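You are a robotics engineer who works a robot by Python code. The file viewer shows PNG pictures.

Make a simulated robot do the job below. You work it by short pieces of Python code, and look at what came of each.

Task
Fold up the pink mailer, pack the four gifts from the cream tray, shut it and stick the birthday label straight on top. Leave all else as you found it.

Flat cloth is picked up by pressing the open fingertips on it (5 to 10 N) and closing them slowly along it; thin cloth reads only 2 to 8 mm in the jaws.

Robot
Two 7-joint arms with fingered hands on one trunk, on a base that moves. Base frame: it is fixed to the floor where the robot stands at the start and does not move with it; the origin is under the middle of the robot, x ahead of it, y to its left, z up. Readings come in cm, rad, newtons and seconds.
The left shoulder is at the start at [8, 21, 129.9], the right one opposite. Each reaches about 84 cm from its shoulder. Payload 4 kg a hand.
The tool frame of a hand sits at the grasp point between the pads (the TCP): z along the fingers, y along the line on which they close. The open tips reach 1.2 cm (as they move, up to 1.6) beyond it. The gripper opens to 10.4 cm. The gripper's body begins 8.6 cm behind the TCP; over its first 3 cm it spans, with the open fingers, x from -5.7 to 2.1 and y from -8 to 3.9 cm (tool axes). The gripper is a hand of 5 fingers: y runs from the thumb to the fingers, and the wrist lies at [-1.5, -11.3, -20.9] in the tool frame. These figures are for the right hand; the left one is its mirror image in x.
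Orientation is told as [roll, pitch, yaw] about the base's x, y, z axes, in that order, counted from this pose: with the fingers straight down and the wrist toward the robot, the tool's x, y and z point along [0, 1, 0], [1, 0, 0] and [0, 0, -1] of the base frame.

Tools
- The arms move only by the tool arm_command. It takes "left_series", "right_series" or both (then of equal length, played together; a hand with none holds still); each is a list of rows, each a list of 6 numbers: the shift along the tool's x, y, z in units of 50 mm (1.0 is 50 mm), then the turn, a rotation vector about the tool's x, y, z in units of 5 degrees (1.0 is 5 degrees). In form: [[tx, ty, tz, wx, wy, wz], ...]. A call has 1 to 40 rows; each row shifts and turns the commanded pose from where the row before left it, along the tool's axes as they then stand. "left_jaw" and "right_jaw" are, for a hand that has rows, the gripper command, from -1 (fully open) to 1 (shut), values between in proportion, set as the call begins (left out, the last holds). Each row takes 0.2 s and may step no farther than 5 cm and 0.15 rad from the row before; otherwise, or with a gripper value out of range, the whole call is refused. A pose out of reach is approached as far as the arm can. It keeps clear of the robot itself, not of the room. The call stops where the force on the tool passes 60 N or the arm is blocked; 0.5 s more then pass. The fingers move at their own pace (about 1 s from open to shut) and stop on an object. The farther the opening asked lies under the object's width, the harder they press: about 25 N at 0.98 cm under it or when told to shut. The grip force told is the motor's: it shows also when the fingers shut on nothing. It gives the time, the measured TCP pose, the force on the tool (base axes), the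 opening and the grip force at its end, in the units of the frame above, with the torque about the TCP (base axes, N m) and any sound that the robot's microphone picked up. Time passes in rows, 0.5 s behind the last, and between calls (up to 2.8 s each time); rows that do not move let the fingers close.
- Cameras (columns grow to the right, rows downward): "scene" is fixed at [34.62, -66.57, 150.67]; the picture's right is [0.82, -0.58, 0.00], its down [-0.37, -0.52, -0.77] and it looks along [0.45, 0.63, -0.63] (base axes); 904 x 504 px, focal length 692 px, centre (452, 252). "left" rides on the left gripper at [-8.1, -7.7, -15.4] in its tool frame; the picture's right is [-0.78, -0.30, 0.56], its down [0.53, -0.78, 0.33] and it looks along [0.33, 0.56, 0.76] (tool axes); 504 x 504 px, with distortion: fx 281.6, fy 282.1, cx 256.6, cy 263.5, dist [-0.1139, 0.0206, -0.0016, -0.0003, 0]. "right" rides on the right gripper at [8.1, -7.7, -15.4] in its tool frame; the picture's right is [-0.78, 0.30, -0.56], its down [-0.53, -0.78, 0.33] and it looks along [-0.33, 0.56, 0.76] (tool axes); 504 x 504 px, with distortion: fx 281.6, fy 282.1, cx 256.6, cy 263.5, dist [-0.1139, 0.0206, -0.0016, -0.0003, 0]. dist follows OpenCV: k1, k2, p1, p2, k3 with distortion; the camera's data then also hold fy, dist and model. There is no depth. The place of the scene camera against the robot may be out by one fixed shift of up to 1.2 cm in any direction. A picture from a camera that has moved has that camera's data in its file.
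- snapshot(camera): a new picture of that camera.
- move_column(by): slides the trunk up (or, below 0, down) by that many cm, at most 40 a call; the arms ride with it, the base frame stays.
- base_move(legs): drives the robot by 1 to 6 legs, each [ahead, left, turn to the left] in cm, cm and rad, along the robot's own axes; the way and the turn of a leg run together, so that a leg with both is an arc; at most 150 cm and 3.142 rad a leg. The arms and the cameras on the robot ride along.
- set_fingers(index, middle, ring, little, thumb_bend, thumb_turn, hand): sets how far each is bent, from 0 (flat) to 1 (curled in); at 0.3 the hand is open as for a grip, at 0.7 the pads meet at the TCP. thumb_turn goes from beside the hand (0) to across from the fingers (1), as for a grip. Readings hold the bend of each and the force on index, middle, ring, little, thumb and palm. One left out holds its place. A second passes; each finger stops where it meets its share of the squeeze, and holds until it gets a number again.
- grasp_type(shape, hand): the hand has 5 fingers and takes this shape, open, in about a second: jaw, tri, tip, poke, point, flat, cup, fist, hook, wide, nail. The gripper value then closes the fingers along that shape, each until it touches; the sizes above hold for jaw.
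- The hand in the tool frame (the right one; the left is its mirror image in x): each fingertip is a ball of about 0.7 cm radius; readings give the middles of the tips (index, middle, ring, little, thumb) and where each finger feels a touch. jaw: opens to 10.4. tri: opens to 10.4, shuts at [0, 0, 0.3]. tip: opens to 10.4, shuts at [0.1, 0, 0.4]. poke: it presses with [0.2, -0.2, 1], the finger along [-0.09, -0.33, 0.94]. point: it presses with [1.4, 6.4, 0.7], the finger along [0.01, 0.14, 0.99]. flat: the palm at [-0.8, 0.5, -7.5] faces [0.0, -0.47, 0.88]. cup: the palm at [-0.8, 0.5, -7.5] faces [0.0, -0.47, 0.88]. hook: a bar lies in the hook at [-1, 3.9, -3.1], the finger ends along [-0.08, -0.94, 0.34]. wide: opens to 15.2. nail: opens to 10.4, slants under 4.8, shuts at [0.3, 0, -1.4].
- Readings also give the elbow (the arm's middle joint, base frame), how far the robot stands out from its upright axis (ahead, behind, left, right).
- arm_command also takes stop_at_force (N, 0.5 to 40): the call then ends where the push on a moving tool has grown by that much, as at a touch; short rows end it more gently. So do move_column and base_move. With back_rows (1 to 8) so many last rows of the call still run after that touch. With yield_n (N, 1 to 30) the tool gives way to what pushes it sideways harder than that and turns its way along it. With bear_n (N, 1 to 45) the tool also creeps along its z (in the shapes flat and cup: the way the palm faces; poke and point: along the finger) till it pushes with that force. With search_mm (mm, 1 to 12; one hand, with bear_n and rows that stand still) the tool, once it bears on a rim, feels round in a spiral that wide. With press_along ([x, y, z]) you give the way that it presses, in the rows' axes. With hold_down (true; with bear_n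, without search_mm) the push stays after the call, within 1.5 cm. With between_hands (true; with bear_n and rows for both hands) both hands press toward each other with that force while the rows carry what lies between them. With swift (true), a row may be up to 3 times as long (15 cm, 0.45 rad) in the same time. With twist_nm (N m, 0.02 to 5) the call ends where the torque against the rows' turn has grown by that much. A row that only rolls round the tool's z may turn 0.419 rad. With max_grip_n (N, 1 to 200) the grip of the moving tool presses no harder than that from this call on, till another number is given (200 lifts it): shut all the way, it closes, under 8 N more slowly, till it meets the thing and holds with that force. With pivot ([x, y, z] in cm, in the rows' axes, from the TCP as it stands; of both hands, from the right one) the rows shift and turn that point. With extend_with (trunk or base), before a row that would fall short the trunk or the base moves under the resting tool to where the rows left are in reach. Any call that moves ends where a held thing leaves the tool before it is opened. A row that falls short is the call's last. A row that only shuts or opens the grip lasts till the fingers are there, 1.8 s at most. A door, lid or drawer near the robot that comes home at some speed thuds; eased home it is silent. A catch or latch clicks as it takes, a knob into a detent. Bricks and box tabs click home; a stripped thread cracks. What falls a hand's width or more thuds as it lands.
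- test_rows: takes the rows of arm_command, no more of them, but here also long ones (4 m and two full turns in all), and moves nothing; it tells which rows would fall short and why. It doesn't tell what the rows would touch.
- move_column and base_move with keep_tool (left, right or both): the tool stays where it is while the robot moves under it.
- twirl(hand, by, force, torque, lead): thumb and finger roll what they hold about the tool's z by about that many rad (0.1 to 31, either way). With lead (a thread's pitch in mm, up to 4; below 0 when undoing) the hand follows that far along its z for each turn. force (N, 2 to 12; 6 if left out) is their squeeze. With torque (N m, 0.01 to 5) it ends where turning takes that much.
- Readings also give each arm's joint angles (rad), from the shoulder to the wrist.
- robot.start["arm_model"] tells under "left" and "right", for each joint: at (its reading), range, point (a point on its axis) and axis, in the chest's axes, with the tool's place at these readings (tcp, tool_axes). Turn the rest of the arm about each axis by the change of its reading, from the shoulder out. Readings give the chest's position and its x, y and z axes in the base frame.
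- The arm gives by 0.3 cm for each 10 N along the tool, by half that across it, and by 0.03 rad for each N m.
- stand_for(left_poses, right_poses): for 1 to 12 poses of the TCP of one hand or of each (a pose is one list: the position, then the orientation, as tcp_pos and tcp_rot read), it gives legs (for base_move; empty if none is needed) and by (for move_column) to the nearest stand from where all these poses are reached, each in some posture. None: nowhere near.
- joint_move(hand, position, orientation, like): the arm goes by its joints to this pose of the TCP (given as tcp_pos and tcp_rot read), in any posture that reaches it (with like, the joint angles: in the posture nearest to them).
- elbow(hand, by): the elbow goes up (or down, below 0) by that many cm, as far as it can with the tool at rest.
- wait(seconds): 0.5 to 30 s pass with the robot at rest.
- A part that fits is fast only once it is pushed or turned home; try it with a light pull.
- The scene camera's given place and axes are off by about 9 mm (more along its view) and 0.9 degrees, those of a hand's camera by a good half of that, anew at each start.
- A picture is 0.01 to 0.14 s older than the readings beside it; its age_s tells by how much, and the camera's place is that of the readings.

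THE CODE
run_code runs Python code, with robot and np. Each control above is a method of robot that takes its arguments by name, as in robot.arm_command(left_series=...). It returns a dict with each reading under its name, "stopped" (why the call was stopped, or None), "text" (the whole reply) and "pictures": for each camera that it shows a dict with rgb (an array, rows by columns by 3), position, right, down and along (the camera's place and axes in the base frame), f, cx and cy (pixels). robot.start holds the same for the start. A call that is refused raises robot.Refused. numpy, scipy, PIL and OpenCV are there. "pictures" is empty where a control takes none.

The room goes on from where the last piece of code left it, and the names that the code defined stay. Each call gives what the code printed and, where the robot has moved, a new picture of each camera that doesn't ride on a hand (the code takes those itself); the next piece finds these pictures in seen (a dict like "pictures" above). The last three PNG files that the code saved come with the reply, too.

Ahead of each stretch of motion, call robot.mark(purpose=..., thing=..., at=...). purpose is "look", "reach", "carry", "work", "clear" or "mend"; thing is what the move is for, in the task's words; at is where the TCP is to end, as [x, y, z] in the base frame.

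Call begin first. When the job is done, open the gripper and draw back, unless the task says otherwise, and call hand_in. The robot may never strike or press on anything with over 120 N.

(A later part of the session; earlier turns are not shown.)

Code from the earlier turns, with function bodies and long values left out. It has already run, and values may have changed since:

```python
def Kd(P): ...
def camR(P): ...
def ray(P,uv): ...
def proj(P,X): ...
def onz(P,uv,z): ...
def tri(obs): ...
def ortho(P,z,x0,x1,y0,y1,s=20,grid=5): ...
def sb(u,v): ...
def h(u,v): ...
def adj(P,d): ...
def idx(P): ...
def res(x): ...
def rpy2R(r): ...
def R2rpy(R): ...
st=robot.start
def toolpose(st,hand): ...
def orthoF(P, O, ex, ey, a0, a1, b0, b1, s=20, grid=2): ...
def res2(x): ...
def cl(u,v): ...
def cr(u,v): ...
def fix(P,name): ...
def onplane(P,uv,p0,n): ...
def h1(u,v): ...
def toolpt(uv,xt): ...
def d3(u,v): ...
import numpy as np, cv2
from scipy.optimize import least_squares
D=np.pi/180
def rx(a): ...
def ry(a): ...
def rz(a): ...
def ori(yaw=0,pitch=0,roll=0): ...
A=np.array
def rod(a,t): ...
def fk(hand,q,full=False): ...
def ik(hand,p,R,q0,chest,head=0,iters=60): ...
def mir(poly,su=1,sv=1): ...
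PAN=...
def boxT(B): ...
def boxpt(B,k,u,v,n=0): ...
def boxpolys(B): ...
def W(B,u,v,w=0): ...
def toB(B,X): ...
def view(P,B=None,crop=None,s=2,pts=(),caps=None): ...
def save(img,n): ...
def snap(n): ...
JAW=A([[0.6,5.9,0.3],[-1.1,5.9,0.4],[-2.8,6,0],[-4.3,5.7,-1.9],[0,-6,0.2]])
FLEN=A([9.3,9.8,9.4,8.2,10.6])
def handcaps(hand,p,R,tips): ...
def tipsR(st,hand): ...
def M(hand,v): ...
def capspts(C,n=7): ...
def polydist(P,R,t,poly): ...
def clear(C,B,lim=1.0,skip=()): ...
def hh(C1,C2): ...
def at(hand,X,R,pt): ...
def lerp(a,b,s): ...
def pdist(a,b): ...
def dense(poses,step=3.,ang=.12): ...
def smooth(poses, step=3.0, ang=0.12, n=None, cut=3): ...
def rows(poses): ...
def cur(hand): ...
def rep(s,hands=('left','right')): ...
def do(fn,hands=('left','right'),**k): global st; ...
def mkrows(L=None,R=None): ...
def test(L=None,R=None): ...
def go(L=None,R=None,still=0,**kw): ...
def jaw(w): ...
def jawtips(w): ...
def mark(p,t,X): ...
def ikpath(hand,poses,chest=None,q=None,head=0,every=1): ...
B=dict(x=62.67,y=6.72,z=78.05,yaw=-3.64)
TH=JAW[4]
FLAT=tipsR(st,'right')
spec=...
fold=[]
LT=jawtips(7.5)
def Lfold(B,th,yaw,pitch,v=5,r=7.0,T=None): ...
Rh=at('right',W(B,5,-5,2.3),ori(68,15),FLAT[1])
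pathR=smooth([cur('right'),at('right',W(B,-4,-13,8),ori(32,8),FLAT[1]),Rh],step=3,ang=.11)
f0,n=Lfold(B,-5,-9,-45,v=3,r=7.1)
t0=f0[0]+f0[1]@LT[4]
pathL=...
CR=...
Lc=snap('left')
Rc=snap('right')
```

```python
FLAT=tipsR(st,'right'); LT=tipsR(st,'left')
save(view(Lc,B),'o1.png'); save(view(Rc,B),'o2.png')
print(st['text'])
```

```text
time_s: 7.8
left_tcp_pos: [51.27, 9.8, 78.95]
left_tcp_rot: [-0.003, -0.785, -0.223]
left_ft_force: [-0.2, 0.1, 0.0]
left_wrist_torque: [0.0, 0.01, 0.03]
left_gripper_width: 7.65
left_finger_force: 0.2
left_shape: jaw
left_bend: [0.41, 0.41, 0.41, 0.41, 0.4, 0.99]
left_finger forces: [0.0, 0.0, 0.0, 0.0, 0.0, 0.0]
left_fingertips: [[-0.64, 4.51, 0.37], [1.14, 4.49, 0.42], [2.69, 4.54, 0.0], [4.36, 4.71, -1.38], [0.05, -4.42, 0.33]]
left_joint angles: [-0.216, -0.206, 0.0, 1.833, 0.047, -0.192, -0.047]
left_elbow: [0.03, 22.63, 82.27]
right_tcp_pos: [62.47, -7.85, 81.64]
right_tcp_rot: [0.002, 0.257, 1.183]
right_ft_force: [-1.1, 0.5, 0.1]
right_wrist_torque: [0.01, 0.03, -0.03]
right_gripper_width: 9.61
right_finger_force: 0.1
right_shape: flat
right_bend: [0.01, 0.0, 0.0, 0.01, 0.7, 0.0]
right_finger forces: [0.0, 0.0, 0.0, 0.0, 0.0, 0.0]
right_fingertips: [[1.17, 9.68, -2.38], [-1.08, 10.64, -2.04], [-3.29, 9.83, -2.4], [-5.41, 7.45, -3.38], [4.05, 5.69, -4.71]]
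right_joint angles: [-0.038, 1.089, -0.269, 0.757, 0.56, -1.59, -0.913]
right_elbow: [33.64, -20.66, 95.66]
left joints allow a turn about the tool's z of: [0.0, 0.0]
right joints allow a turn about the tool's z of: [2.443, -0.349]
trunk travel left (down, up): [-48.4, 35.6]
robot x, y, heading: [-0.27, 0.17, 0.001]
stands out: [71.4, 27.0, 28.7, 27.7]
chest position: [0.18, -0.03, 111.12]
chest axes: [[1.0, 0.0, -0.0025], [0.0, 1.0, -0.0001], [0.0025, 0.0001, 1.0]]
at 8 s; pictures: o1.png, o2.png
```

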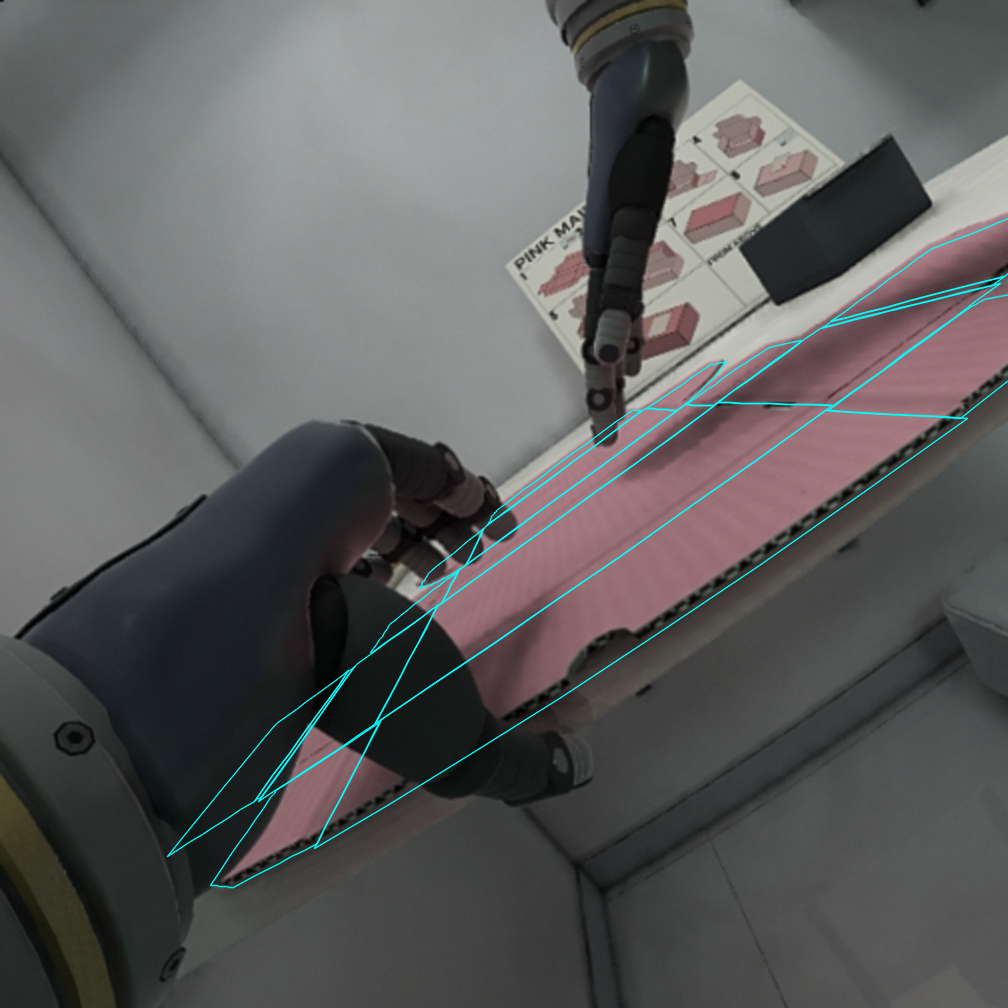

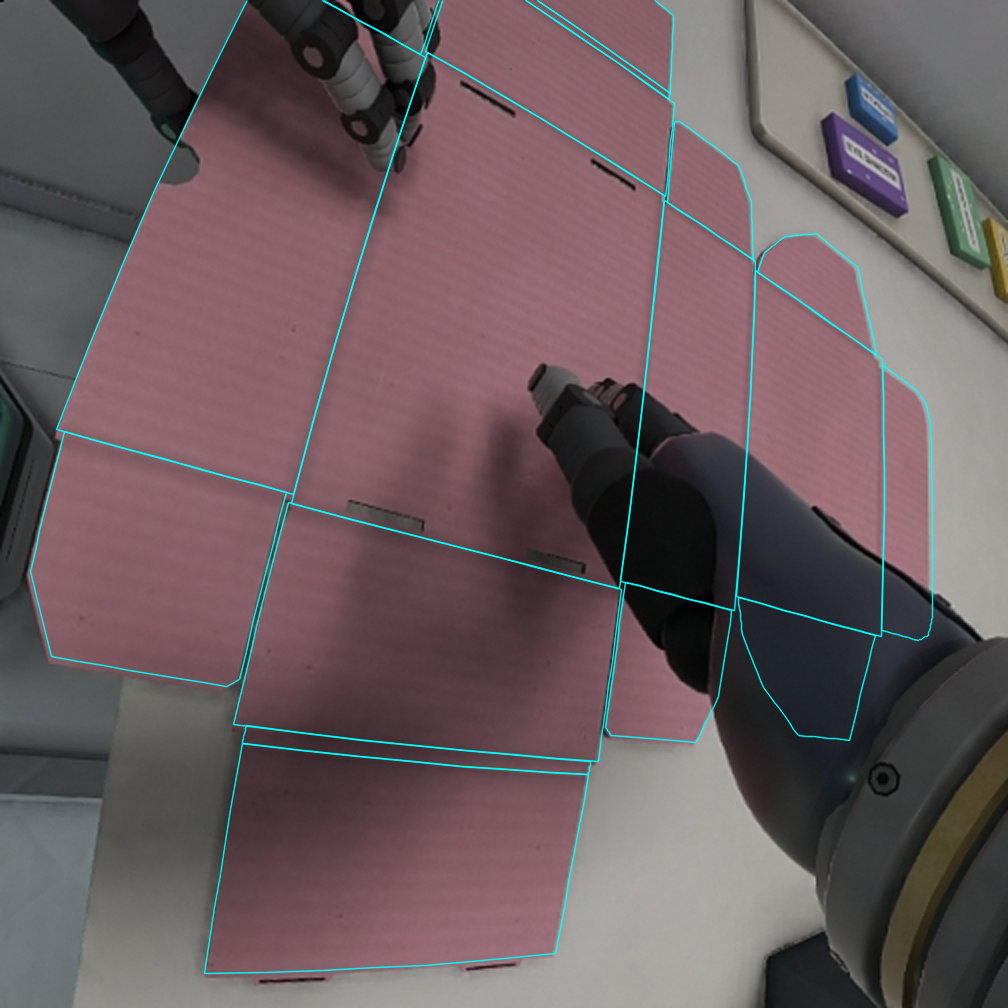

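```python
pr,Rr=cur('right')
mark('work','base of the pink mailer',pr+[0,0,-1.8])
go(R=dense([(pr,Rr),(pr+[0,0,-2.8],Rr)],step=.25),stop_at_force=4)
pr,Rr=cur('right'); print(pr+tipsR(st,'right')@Rr.T)
```

```text
t 10.7 stopped: stopped in row 12 (right hand): the force on the tool changed by as much as was asked; the commanded pose now lies on the row's line, as far along as the tool got
  right p [62.62, -7.61, 79.51] rpy [-0.2 14.  67.8] F [0.0, -0.2, 2.7] w 9.61 ff [0.0, 2.1, 0.0, 0.0, 0.1, 0.0] elb [33.39, -20.61, 95.03] q [-0.04  1.06 -0.26  0.73  0.56 -1.53 -0.94]
  > right_touch: [-, [-1.09, 10.8, -1.52], -, -, -]
  > right joints allow a turn about the tool's z of: [2.269, -0.349]
  > stopped in row 12 (right hand): the force on the tool changed by as much as was asked; the commanded pose now lies on the row's line, as far along as the tool got
  err right [0.15 0.24 0.67] 0.8
[[65.3   2.06 79.48]
 [67.71  2.   78.92]
 [69.49  0.52 79.47]
 [70.73 -2.26 81.  ]
 [61.37  0.09 82.69]]
at 11 s; pictures: scene
```

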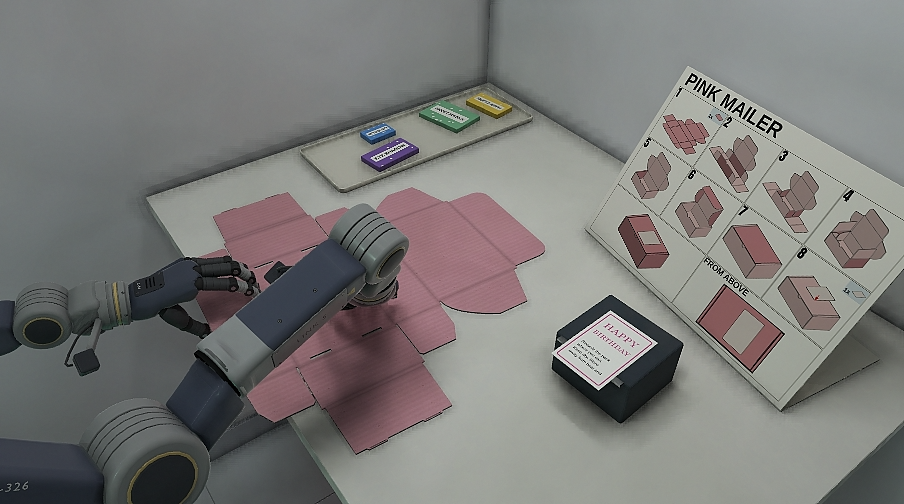

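```python
B['z']=78.15; ZT=78.02
pr,Rr=cur('right'); T=tipsR(st,'right'); print(T)
tm=pr+Rr@T[1]; axis=rz(68)@A([1,0,0.])
R2=rod(axis,-7*D)@Rr
tgt=(tm+[0,0,-.55]-R2@T[1],R2); print((tgt[0]+T@R2.T))
print(clear(handcaps('right',*tgt,T),dict(B,front=115),1.5))
go(R=dense([(pr,Rr),tgt],step=.3,ang=.04))
pr,Rr=cur('right'); print(pr+tipsR(st,'right')@Rr.T)
spec=[(0,-9,-45),(15,-9,-42),(30,-8,-37),(45,-7,-31),(60,-5,-24),(75,-3,-17),(90,0,-10),(105,0,-4),(115,0,0)]
fold=[]
for th,y,p_ in spec:
    po,n=Lfold(B,th,y,p_,v=3.0,r=np.interp(th,[0,30],[7.1,6.6])); fold.append(po)
    CL=handcaps('left',*po,LT); CR=handcaps('right',pr,Rr,T)
    print(th,round(n,2),np.round(po[0]+po[1]@LT[4],1),clear(CL,dict(B,front=th),1.0),hh(CL,CR))
```

```text
[[ 1.17  9.68 -2.38]
 [-1.08 10.64 -2.04]
 [-3.29  9.83 -2.4 ]
 [-5.49  7.42 -3.37]
 [ 4.05  5.69 -4.71]]
[[65.25  2.08 78.65]
 [67.71  2.   78.37]
 [69.41  0.55 79.19]
 [70.46 -2.15 80.97]
 [60.98  0.25 81.49]]
[('base', 'mid3', -0.58), ('back', 'ring3', 0.28), ('table', 'mid3', -0.37)]
t 12.0 stopped: None
  right p [62.48, -7.64, 79.08] rpy [-7.4 13.6 66.1] F [0.1, -0.8, 7.4] w 9.61 ff [0.1, 7.0, 0.1, 0.0, 0.0, 0.1] elb [31.37, -21.22, 92.27] q [-0.03  0.96 -0.3   0.92  0.5  -1.49 -0.91]
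  > right_touch: [-, [-1.2, 10.77, -1.66], -, -, -]
  > right joints allow a turn about the tool's z of: [2.443, -0.524]
  err right [-0.08 -0.05  0.26] 0.3
[[65.17  2.03 78.95]
 [67.64  2.   78.65]
 [69.32  0.5  79.5 ]
 [70.24 -2.2  81.32]
 [60.89  0.18 81.77]]
0 1.41 [48.4 10.5 76.7] [('front', 'thumb3', -0.0), ('table', 'thumb3', 0.93)] (9.2, 'idx3', 'thumb3')
15 1.23 [48.5 10.5 78.7] [('front', 'thumb3', 0.0), ('table', 'thumb3', 0.92)] (9.1, 'idx3', 'thumb3')
30 1.07 [49.2 10.5 80.5] [('front', 'thumb3', -0.0)] (8.9, 'idx3', 'thumb3')
45 0.87 [50.2 10.4 82.2] [('front', 'thumb3', 0.0)] (8.7, 'idx3', 'thumb3')
60 0.86 [51.4 10.3 83.4] [('front', 'thumb3', -0.0)] (8.5, 'idx3', 'thumb3')
75 0.86 [52.9 10.2 84.3] [('front', 'thumb3', -0.0)] (8.4, 'idx3', 'thumb3')
90 0.86 [54.6 10.1 84.8] [('front', 'thumb3', -0.0)] (7.0, 'cam', 'cam')
105 0.86 [56.3 10.  84.7] [('front', 'thumb3', -0.0)] (6.4, 'cam', 'cam')
115 0.86 [57.5 10.  84.5] [('front', 'thumb3', -0.0)] (6.5, 'cam', 'cam')
at 12 s; pictures: scene
```

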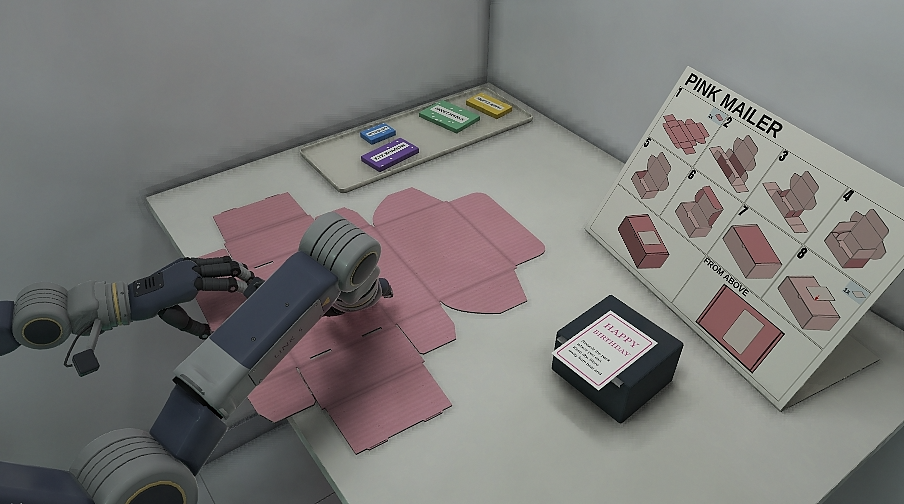

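```python
mark('work','front wall of the pink mailer',fold[-1][0])
go(L=dense([cur('left')]+fold[:4],step=1.0,ang=.06))
print(st['right_ft_force'],st['right_finger forces'])
Lc=snap('left');Rc=snap('right')
b=dict(B,front=45)
save(view(Lc,b),'o1.png'); save(view(Rc,b),'o2.png')
```

```text
t 14.1 stopped: None
  left p [53.68, 9.99, 84.76] rpy [  0.3 -31.1 -10.7] F [-6.5, 2.3, -1.7] w 7.55 ff [0.0, 0.0, 0.0, 0.1, 7.1, 0.1] elb [8.44, 20.95, 80.89] q [-0.19  0.09 -0.04  1.97 -0.05 -0.87  0.05]
  > left_touch: [-, -, -, -, [0.19, -4.5, -1.59]]
  > right_touch: [[1.08, 9.81, -2.13], [-1.13, 10.69, -1.49], -, -, -]
  > left joints allow a turn about the tool's z of: [4.363, -3.84]
  err left [-0.07  0.19 -0.  ] 0.3
[3.1, -0.5, 10.6] [5.4, 5.2, 0.0, 0.0, 0.0, 0.0]
at 14 s; pictures: scene, o1.png, o2.png
```

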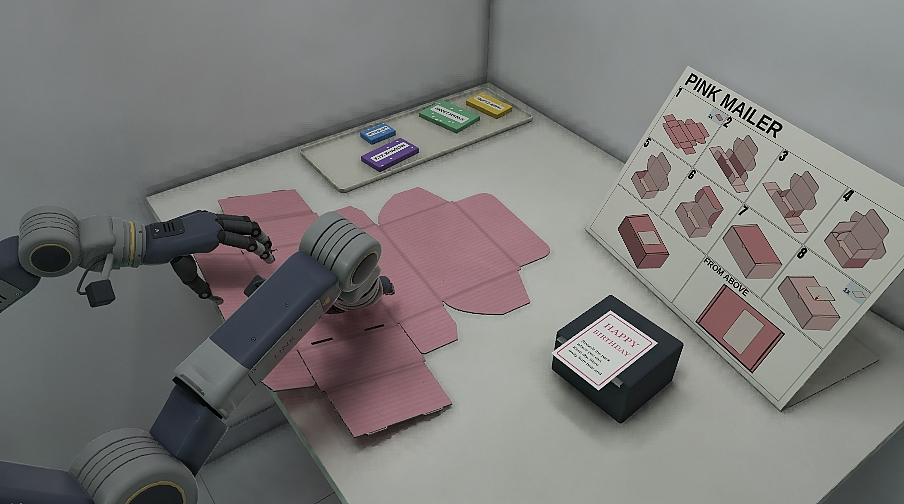

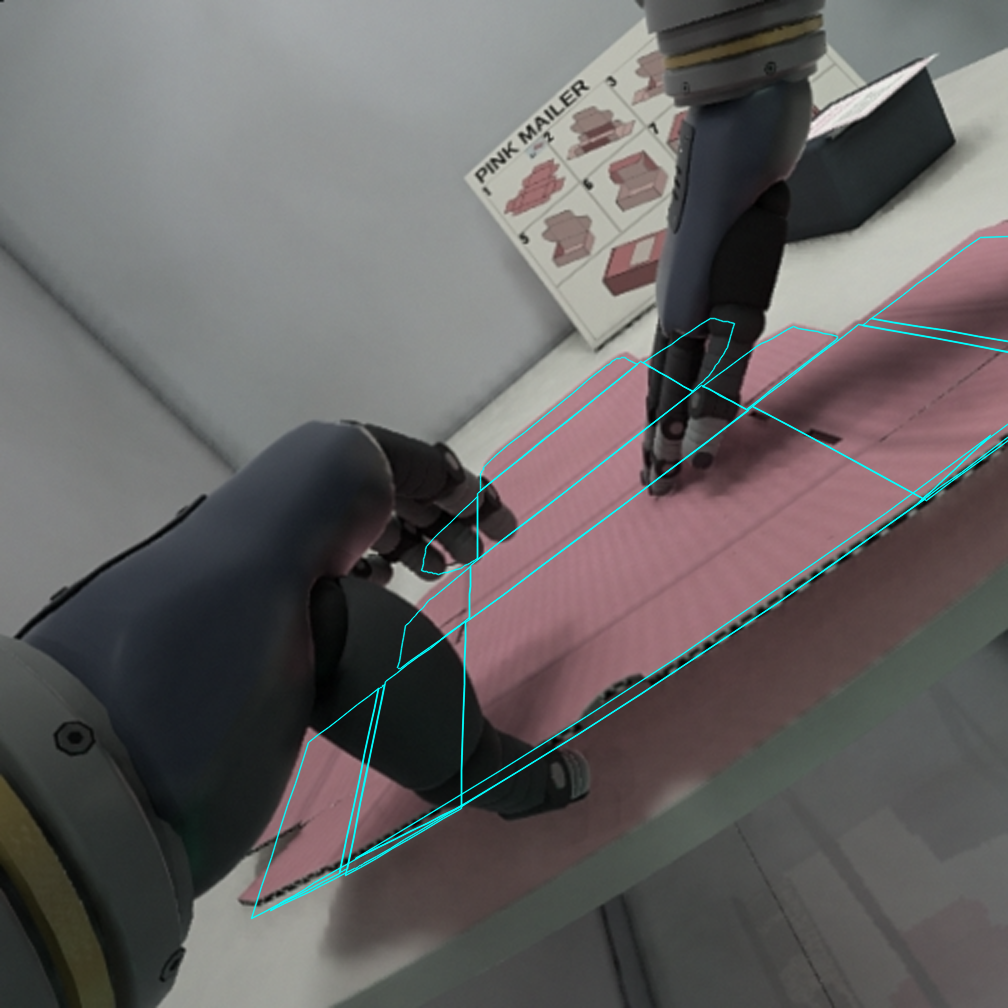

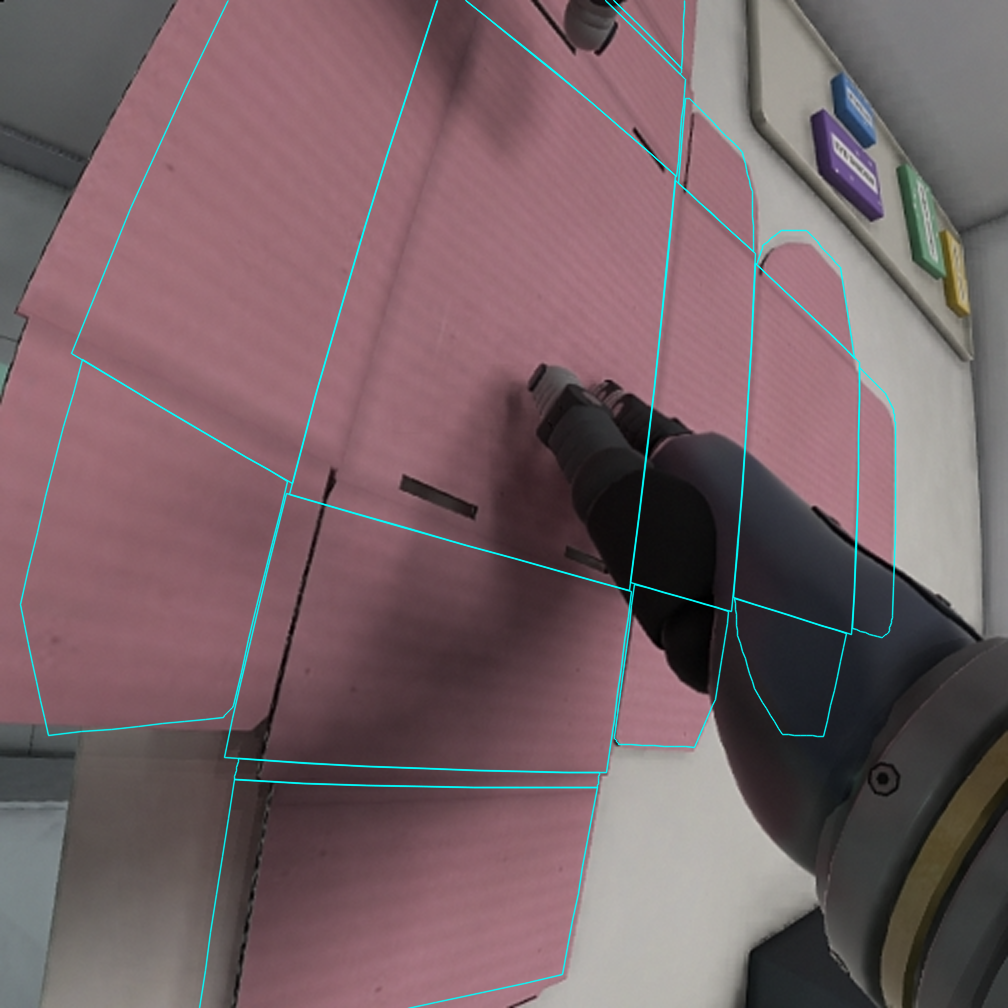

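```python
lib2=r'''
def armcaps(hand,s=None):
    s=s or st; Rc=A(s['chest axes']).T; ch=A(s['chest position'])
    p,R,P,AX=fk(hand,s[hand+'_joint angles'],True); P=P@Rc.T+ch
    return [('upper',P[1],P[3],6.5),('elb',P[3],P[4],7),('fore',P[4],P[5],5.5),('wr',P[5]-4*Rc@AX[5],P[5]+4*Rc@AX[5],5)]
def robotcaps(s=None):
    s=s or st; C=[]
    for hd in('left','right'): C+=handcaps(hd,*toolpose(s,hd),tipsR(s,hd))+armcaps(hd,s)
    return C
def pinkmask(P):
    im=cv2.GaussianBlur(P['rgb'],(3,3),0).astype(np.float32); r,g,b=im[...,0],im[...,1],im[...,2]
    return np.clip(((r-g)/(r+8)-.07)/.08,0,1)*(b>g-3)*(b<r+2)*(r>35)
def undist(P):
    K,d=Kd(P)
    if not d.any(): return P
    Q=dict(P); K2=K.copy(); K2[0,0]=K2[1,1]=250; K2[0,2]=K2[1,2]=270
    m1,m2=cv2.initUndistortRectifyMap(K,d,None,K2,(540,540),cv2.CV_32FC1)
    Q['rgb']=cv2.remap(P['rgb'],m1,m2,cv2.INTER_LINEAR); Q['valid']=(m1>1)&(m1<502)&(m2>1)&(m2<502)
    Q.update(f=250,fy=250,cx=270,cy=270,dist=np.zeros(5)); return Q
def clipnear(c,zn=2.):
    out=[]
    for i in range(len(c)):
        a,b=c[i],c[(i+1)%len(c)]
        if a[2]>=zn: out.append(a)
        if (a[2]>=zn)!=(b[2]>=zn): out.append(a+(b-a)*(zn-a[2])/(b[2]-a[2]))
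    return A(out)
def render(P,polys,ss=2):
    H,Wd=P['rgb'].shape[:2]; im=np.zeros((H*ss,Wd*ss),np.uint8); Rm=camR(P)
    for po in polys:
        c=clipnear((po-P['position'])@Rm.T)
        if len(c)<3: continue
        u=(c[:,:2]/c[:,2:]*P['f']+[P['cx'],P['cy']]+.5)*ss-.5
        cv2.fillPoly(im,[np.round(np.clip(u,-2e4,2e4)*16).astype(np.int32)],255,cv2.LINE_8,4)
    return cv2.resize(im,(Wd,H),interpolation=cv2.INTER_AREA).astype(np.float32)/255
def validmask(P,C):
    H,Wd=P['rgb'].shape[:2]; m=np.ones((H,Wd),np.uint8); X,r,nm=capspts(C,14); c=(X-P['position'])@camR(P).T
    for ci,ri in zip(c,r):
        if ci[2]>ri+.5:
            k=np.linalg.norm(ci)/ci[2]
            if k<3: cv2.circle(m,(int(ci[0]/ci[2]*P['f']+P['cx']),int(ci[1]/ci[2]*P['f']+P['cy'])),int((ri+.35)*P['f']/ci[2]*k+2),0,-1)
    m=m>0
    if 'valid' in P: m&=P['valid']
    return m
def fitbox(B,cams,keys,sig=None,blurs=(6,3,1.2),iters=4,verbose=True):
    C=robotcaps(); data=[]
    for P in cams:
        Q=undist(P); pk=pinkmask(Q); v=validmask(Q,C)|(pk>.9)
        # leave out the pink of the instruction card and label
        far=cv2.dilate((render(Q,boxpolys(B).values())>.3).astype(np.uint8),np.ones((71,71),np.uint8))>0
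        data.append((Q,pk,(v&far).astype(np.float32)))
    B=dict(B); B0=dict(B); stp={k:(.15 if k in 'xyz' else (.6 if k in('yaw','pitch','roll') else 1.5)) for k in keys}
    sg=A([(sig or {}).get(k,3 if k in 'xy' else (.15 if k=='z' else 25)) for k in keys])
    def resid(b,bl):
        po=list(boxpolys(b).values())
        return np.concatenate([cv2.GaussianBlur((render(Q,po)-pk)*v,(0,0),bl)[::2,::2].ravel() for Q,pk,v in data])
    for bl in blurs:
        for it in range(iters):
            r=resid(B,bl); J=A([(resid(dict(B,**{k:B.get(k,0)+stp[k]}),bl)-resid(dict(B,**{k:B.get(k,0)-stp[k]}),bl))/(2*stp[k]) for k in keys])
            w=1/(1+(r/.35)**2); Hs=(J*w)@J.T+np.diag(1/sg**2); g=(J*w)@r+A([B.get(k,0)-B0.get(k,0) for k in keys])/sg**2
            d=-np.linalg.solve(Hs,g); lim=A([stp[k]*8 for k in keys]); d/=max(1,np.abs(d/lim).max())
            for k,x in zip(keys,d): B[k]=float(B.get(k,0)+x)
    sd=np.sqrt(np.diag(np.linalg.inv(Hs)))
    if verbose: print('fit',{k:(round(B[k],2),round(float(s),2)) for k,s in zip(keys,sd)},'res',round(float((r*r).sum()),1))
    return B
def fitpts(B,obs,keys,sig=None):
    sg=A([(sig or {}).get(k,5 if k in 'xy' else (.15 if k=='z' else 60)) for k in keys]); x0=A([B.get(k,0) for k in keys],float)
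    def f(x):
        b=dict(B,**dict(zip(keys,x))); return np.r_[np.concatenate([proj(P,boxpt(b,*k))[0]-A(uv) for P,k,uv in obs]),(x-x0)/sg]
    s=least_squares(f,x0); b=dict(B,**{k:float(v) for k,v in zip(keys,s.x)}); print('fit',{k:round(b[k],2) for k in keys},'res',np.round(s.fun[:-len(keys)],1)); return b
def look(B=None,crop=(120,60,620,470),s=3,which='slr'):
    global Sc,Lc,Rc
    Sc,Lc,Rc=snap('scene'),snap('left'),snap('right')
    if which: show(B,crop,s,which)
def show(B=None,crop=(120,60,620,470),s=3,which='slr'):
    if 's' in which: save(view(Sc,B,crop,s),'s.png')
    if 'l' in which: save(view(Lc,B),'l.png')
    if 'r' in which: save(view(Rc,B),'r.png')
def Bs(B): return {k:round(v,1) for k,v in B.items()}
'''
exec(lib2)
import time; t=time.time()
look(which='')
b=fitbox(dict(B,pitch=11,front=8,back=11,x=63.2,z=79.6),[Sc,Lc,Rc],['x','y','z','yaw','pitch','roll','front','back','lid','oR','oL'],sig={'z':2})
print(time.time()-t)
show(b)
```

```text
fit {'x': (63.17, 0.02), 'y': (6.34, 0.02), 'z': (78.9, 0.04), 'yaw': (-4.27, 0.07), 'pitch': (5.18, 0.18), 'roll': (-0.22, 0.12), 'front': (7.4, 0.53), 'back': (5.64, 0.47), 'lid': (-0.26, 0.59), 'oR': (0.33, 0.32), 'oL': (1.86, 0.44)} res 1777.5
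9.889888286590576
at 14 s; pictures: s.png, l.png, r.png
```

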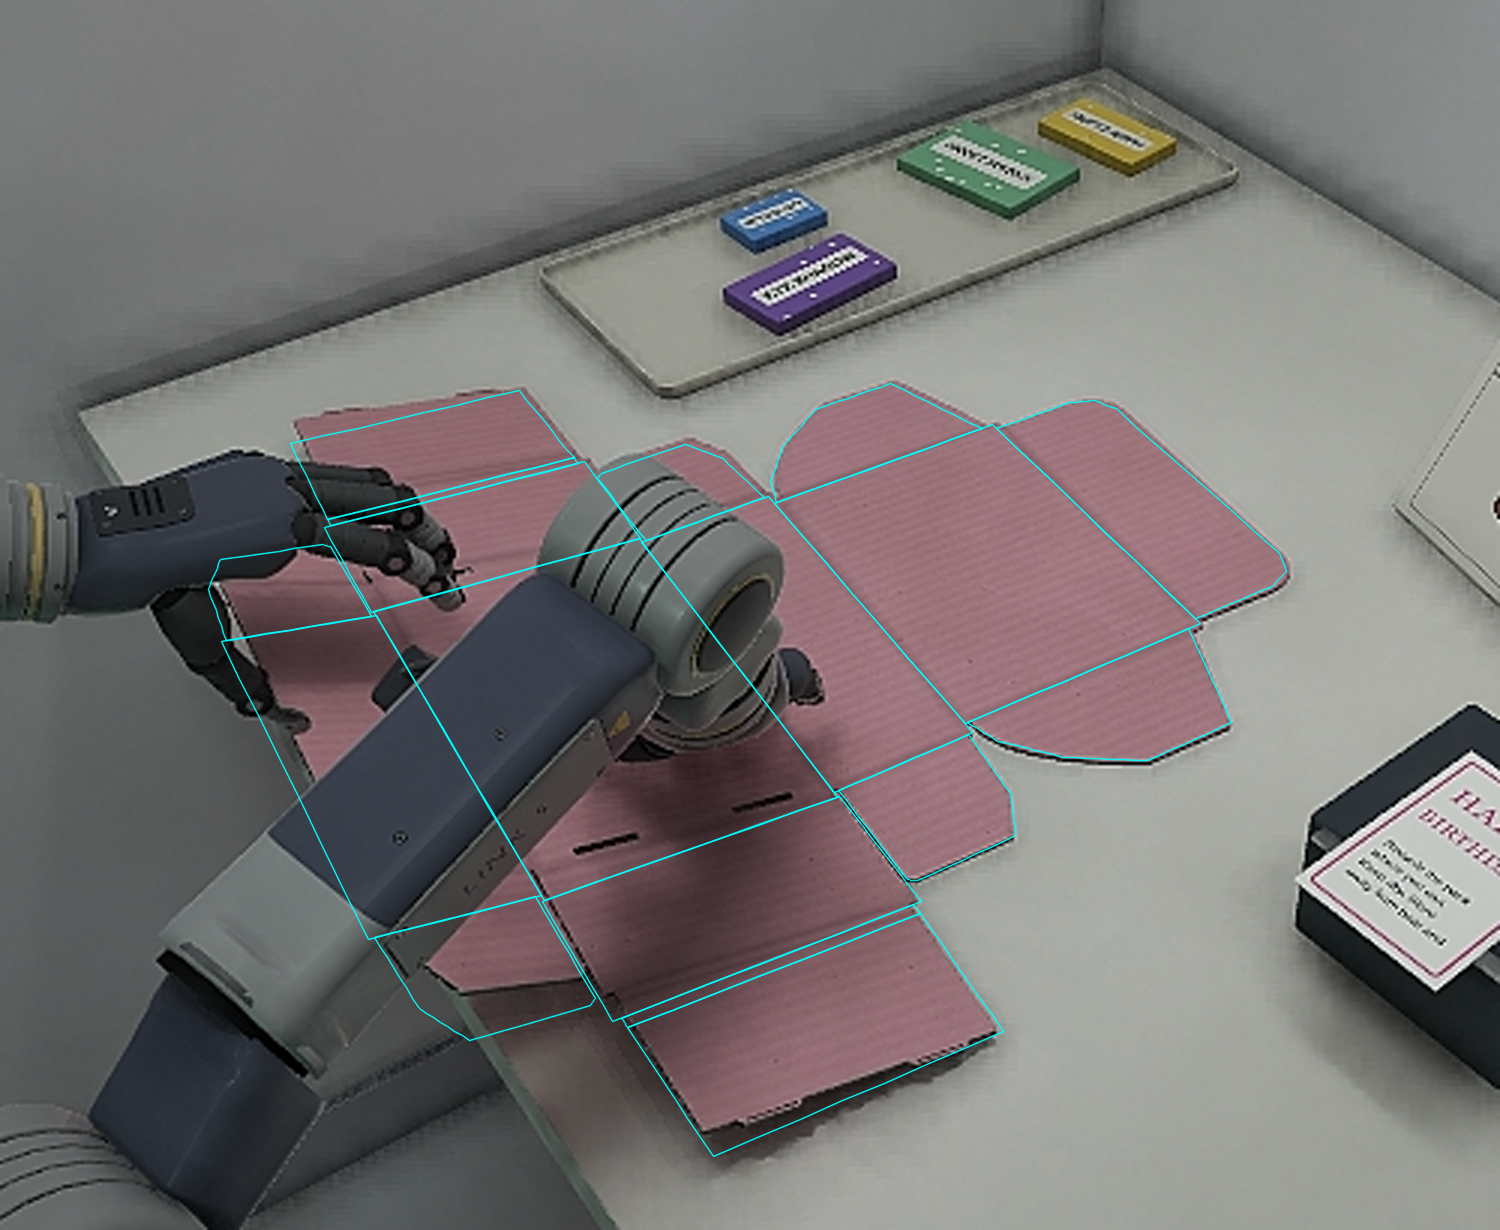

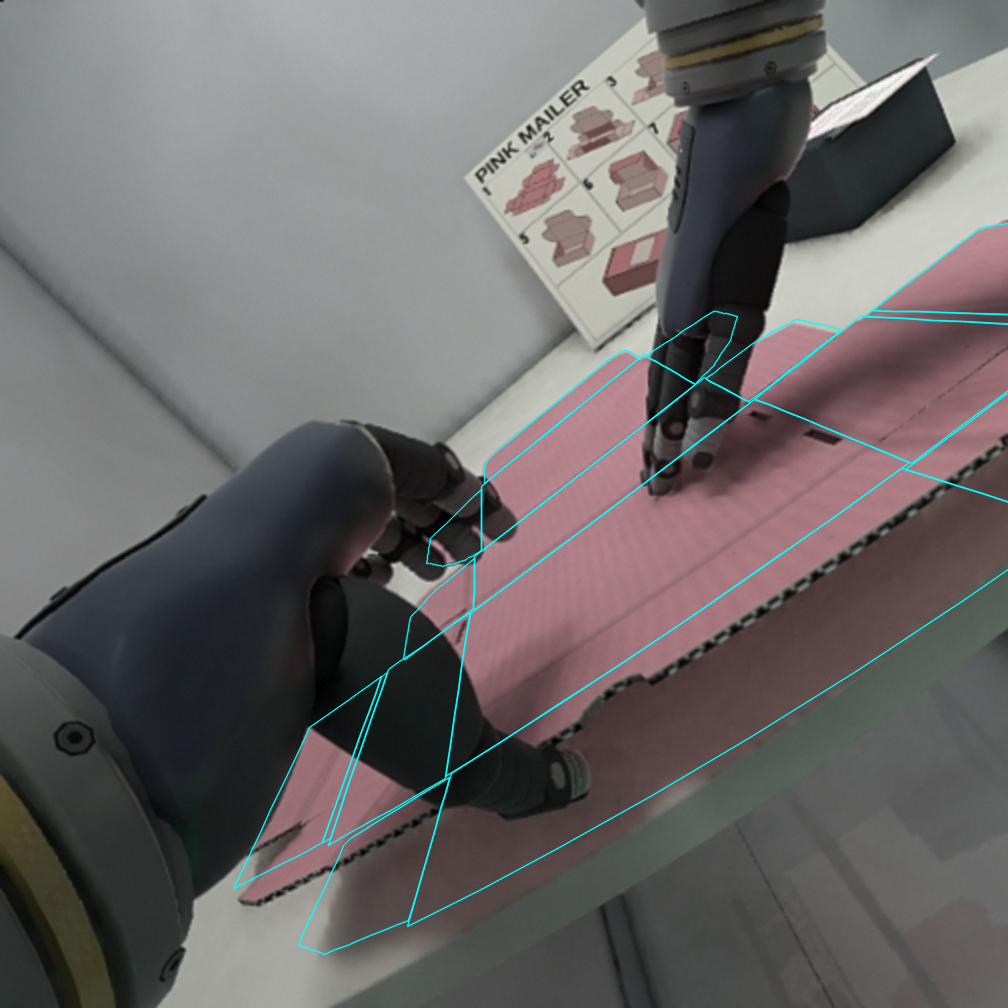

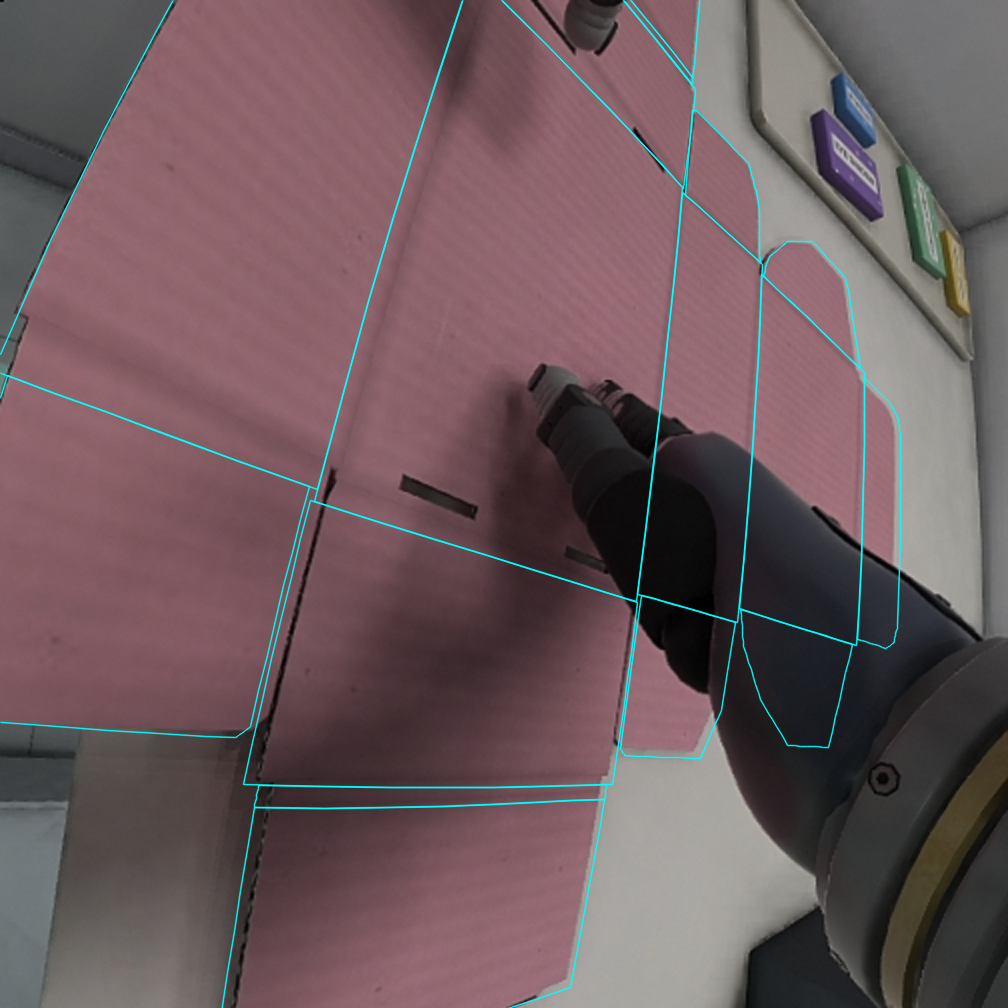

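```python
def s3(u,v,crop=(120,60),s=3): return (crop[0]+(u+.5)/s-.5,crop[1]+(v+.5)/s-.5)
obs=[(Rc,('front',-15.15,-11.15),h(16,311)),(Rc,('base',-7.5,-11.3),h(333,468)),(Rc,('base',-3.9,-10.9),h(438,497)),(Rc,('base',3.9,10.9),h(648,148)),
(Lc,('base',-3.9,-10.9),h(824,437)),(Lc,('base',3.9,-10.9),h(762,415)),(Lc,('front',-14.1,0),h(612,684)),
(Sc,('base',-3.9,-10.9),s3(606,844)),(Sc,('base',3.9,-10.9),s3(762,803)),(Sc,('iR',-6.8,-27.5),s3(700,1128)),(Sc,('iR',6.8,-27.5),s3(996,1030)),
(Sc,('iL',-6.8,27.5),s3(294,419)),(Sc,('iL',6.8,27.5),s3(524,388)),(Sc,('dR',26.5,-17.25),s3(1231,724)),(Sc,('dL',26.5,17.25),s3(892,382)),(Sc,('eBR',13.3,-18.1),s3(1014,838)),(Sc,('eFR',-13.3,-18.1),s3(458,992))]
b=fitpts(b,obs,['x','y','z','yaw','pitch','roll','front','back','lid','oR','oL'],sig={'z':2})
for P,uvs in((Lc,[(450,800),(700,760),(600,600),(900,380),(800,600)]),(Rc,[(200,200),(400,750),(200,850),(780,450)])):
    print([P['rgb'][v//2,u//2].tolist() for u,v in uvs])
print([Sc['rgb'][v,u].tolist() for u,v in[(450,250),(330,380),(310,415),(400,430)]])
print(boxpt(b,'base',7.4,0),boxpt(b,'base',-7.4,0),boxpt(b,'front',-15.15,3),boxpt(b,'tuck',36,0))
show(b,which='s')
```

```text
fit {'x': 63.39, 'y': 6.74, 'z': 79.53, 'yaw': -4.86, 'pitch': 10.66, 'roll': 0.36, 'front': 14.41, 'back': 10.2, 'lid': 1.05, 'oR': 1.02, 'oL': 0.4} res [-0.1 -3.7  0.6  1.8  1.1  1.4  2.  -0.3  1.3  1.1  0.6  1.3  3.   0.2  0.6  0.4  0.1  0.5  1.6  0.5 -0.2 -0.4 -0.3  0.2 -0.3 -0.2 -1.1  0.5  0.5 -0.7 -1.4
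 -0.1  2.8 -0.9]
[[17, 21, 19], [93, 74, 74], [168, 122, 129], [97, 71, 75], [74, 56, 54]]
[[141, 99, 106], [66, 47, 50], [86, 74, 71], [151, 106, 114]]
[[156, 116, 122], [76, 55, 59], [89, 82, 78], [85, 81, 79]]
[70.64  6.13 78.16] [56.14  7.36 80.9 ] [49.41 10.93 84.2 ] [99.13  3.67 78.31]
at 14 s; pictures: s.png
```

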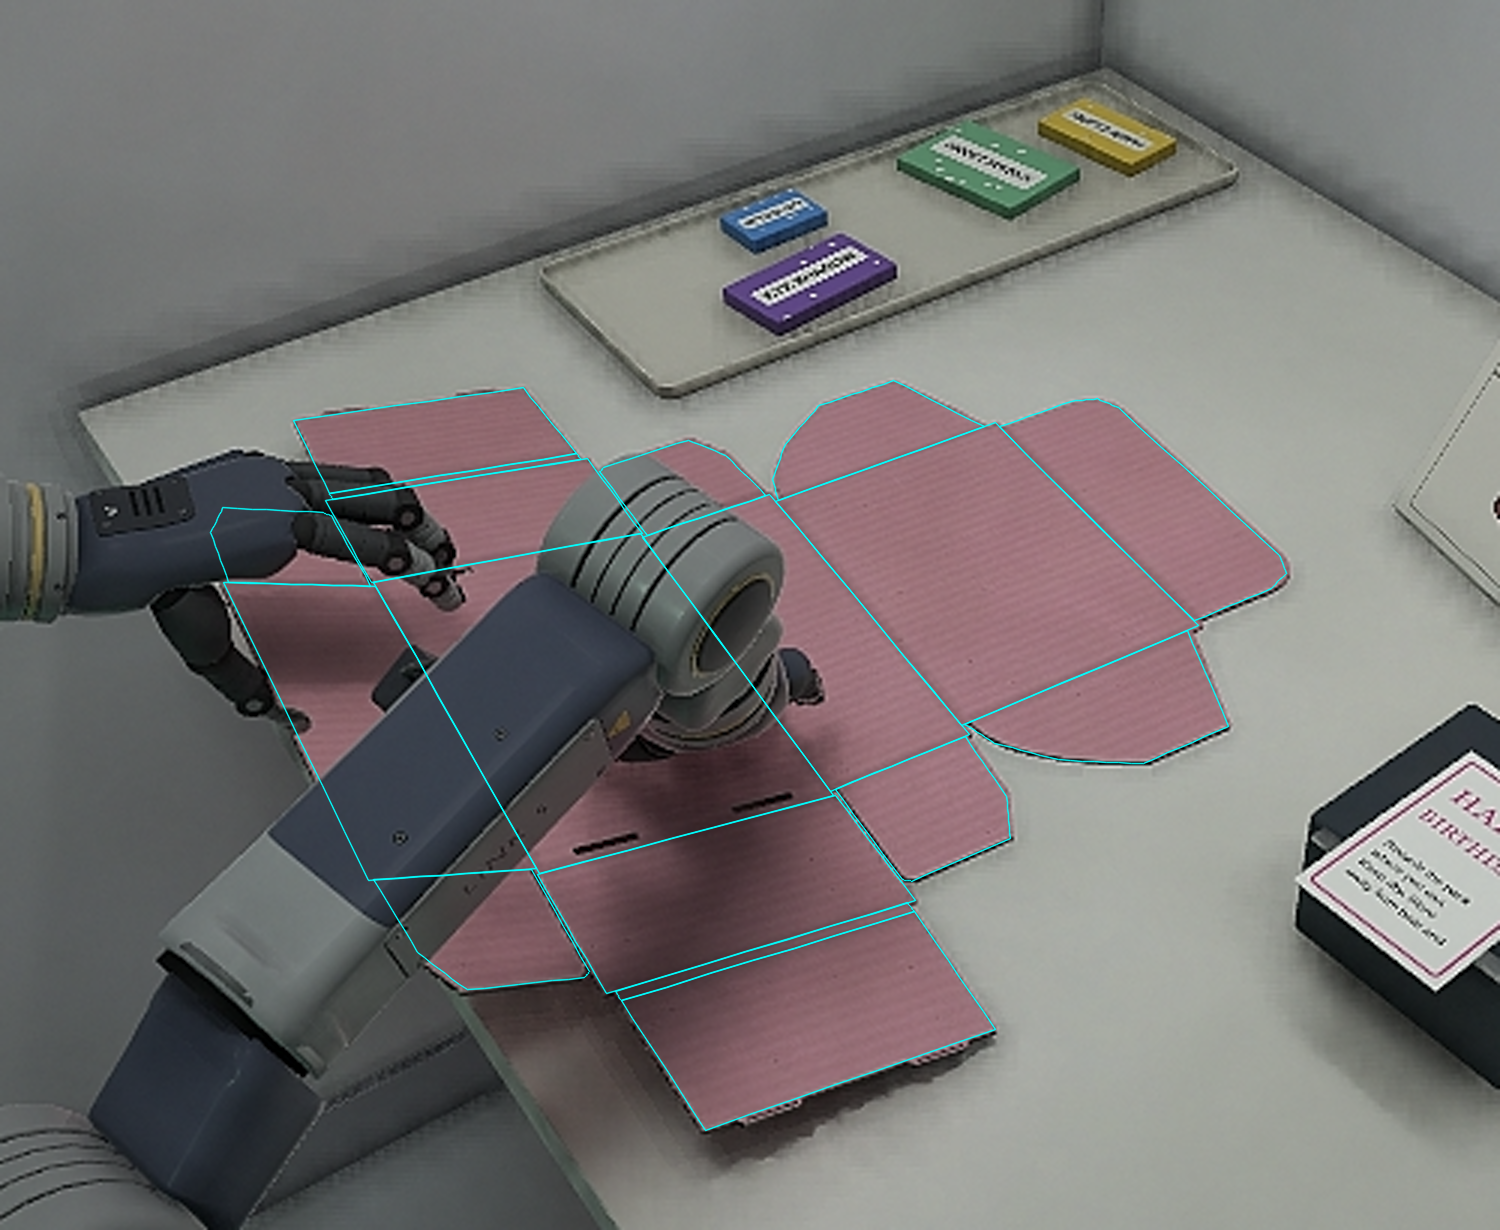

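```python
print(st['text'])
for hd in('left','right'):
    p,R=cur(hd); X=p+A(st[hd+'_fingertips'])@R.T; print(X); Rb,tb=boxT(b)['base']; print((X-tb)@Rb)
p,R=cur('left'); print(p+R@A([0.19,-4.5,-1.59]))
p,R=cur('right'); print(p+R@A([1.08,9.81,-2.13]),p+R@A([-1.13,10.69,-1.49]))
save(view(Lc,b,(150,60,504,460),4),'l.png')
```

```text
time_s: 14.1
left_tcp_pos: [53.68, 9.99, 84.76]
left_tcp_rot: [0.005, -0.542, -0.187]
left_ft_force: [-6.5, 2.3, -1.7]
left_wrist_torque: [0.03, 0.02, -0.09]
left_gripper_width: 7.55
left_finger_force: 0.0
left_shape: jaw
left_bend: [0.41, 0.41, 0.41, 0.41, 0.41, 1.0]
left_finger forces: [0.0, 0.0, 0.0, 0.1, 7.1, 0.1]
left_fingertips: [[-0.64, 4.51, 0.37], [1.14, 4.49, 0.42], [2.69, 4.54, 0.0], [4.36, 4.71, -1.38], [0.2, -4.89, 0.27]]
left_touch: [-, -, -, -, [0.19, -4.5, -1.59]]
left_joint angles: [-0.19, 0.094, -0.04, 1.967, -0.054, -0.873, 0.051]
left_elbow: [8.44, 20.95, 80.89]
right_tcp_pos: [62.6, -7.63, 79.52]
right_tcp_rot: [-0.135, 0.222, 1.14]
right_ft_force: [3.1, -0.5, 10.6]
right_wrist_torque: [0.97, -0.44, -0.41]
right_gripper_width: 0.0
right_finger_force: 0.0
right_shape: flat
right_bend: [0.0, 0.0, 0.0, 0.0, 0.7, 0.0]
right_finger forces: [5.4, 5.2, 0.0, 0.0, 0.0, 0.0]
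right_fingertips: [[1.01, 9.62, -2.52], [-1.34, 10.73, -1.97], [-3.29, 9.83, -2.4], [-5.46, 7.5, -3.48], [4.05, 5.69, -4.71]]
right_touch: [[1.08, 9.81, -2.13], [-1.13, 10.69, -1.49], -, -, -]
right_joint angles: [-0.024, 0.96, -0.297, 0.922, 0.503, -1.485, -0.904]
right_elbow: [31.37, -21.22, 92.27]
left joints allow a turn about the tool's z of: [4.363, -3.84]
trunk travel left (down, up): [-48.6, 35.4]
robot x, y, heading: [-0.27, 0.17, 0.001]
stands out: [71.5, 27.0, 28.6, 27.6]
chest position: [0.12, 0.12, 111.06]
chest axes: [[1.0, 0.0002, -0.001], [-0.0002, 1.0, -0.0003], [0.001, 0.0003, 1.0]]
[[57.55  8.61 86.77]
 [57.88 10.36 86.72]
 [57.99 11.91 87.11]
 [57.74 13.65 88.39]
 [49.74 10.94 82.01]]
[[ -7.22   1.4    6.  ]
 [ -7.03   3.17   5.98]
 [ -7.12   4.73   6.35]
 [ -7.74   6.45   7.52]
 [-14.18   3.03  -0.16]]
[[65.52  1.93 79.71]
 [68.13  1.86 79.24]
 [69.53  0.42 80.11]
 [70.53 -2.21 81.95]
 [61.07  0.18 82.29]]
[[ 2.45 -4.61  0.67]
 [ 5.1  -4.45  0.69]
 [ 6.43 -5.77  1.84]
 [ 7.29 -8.29  3.89]
 [-2.23 -6.72  2.43]]
[49.12 11.04 83.8 ]
[65.54  2.02 79.28] [67.94  1.79 78.75]
at 14 s; pictures: l.png
```

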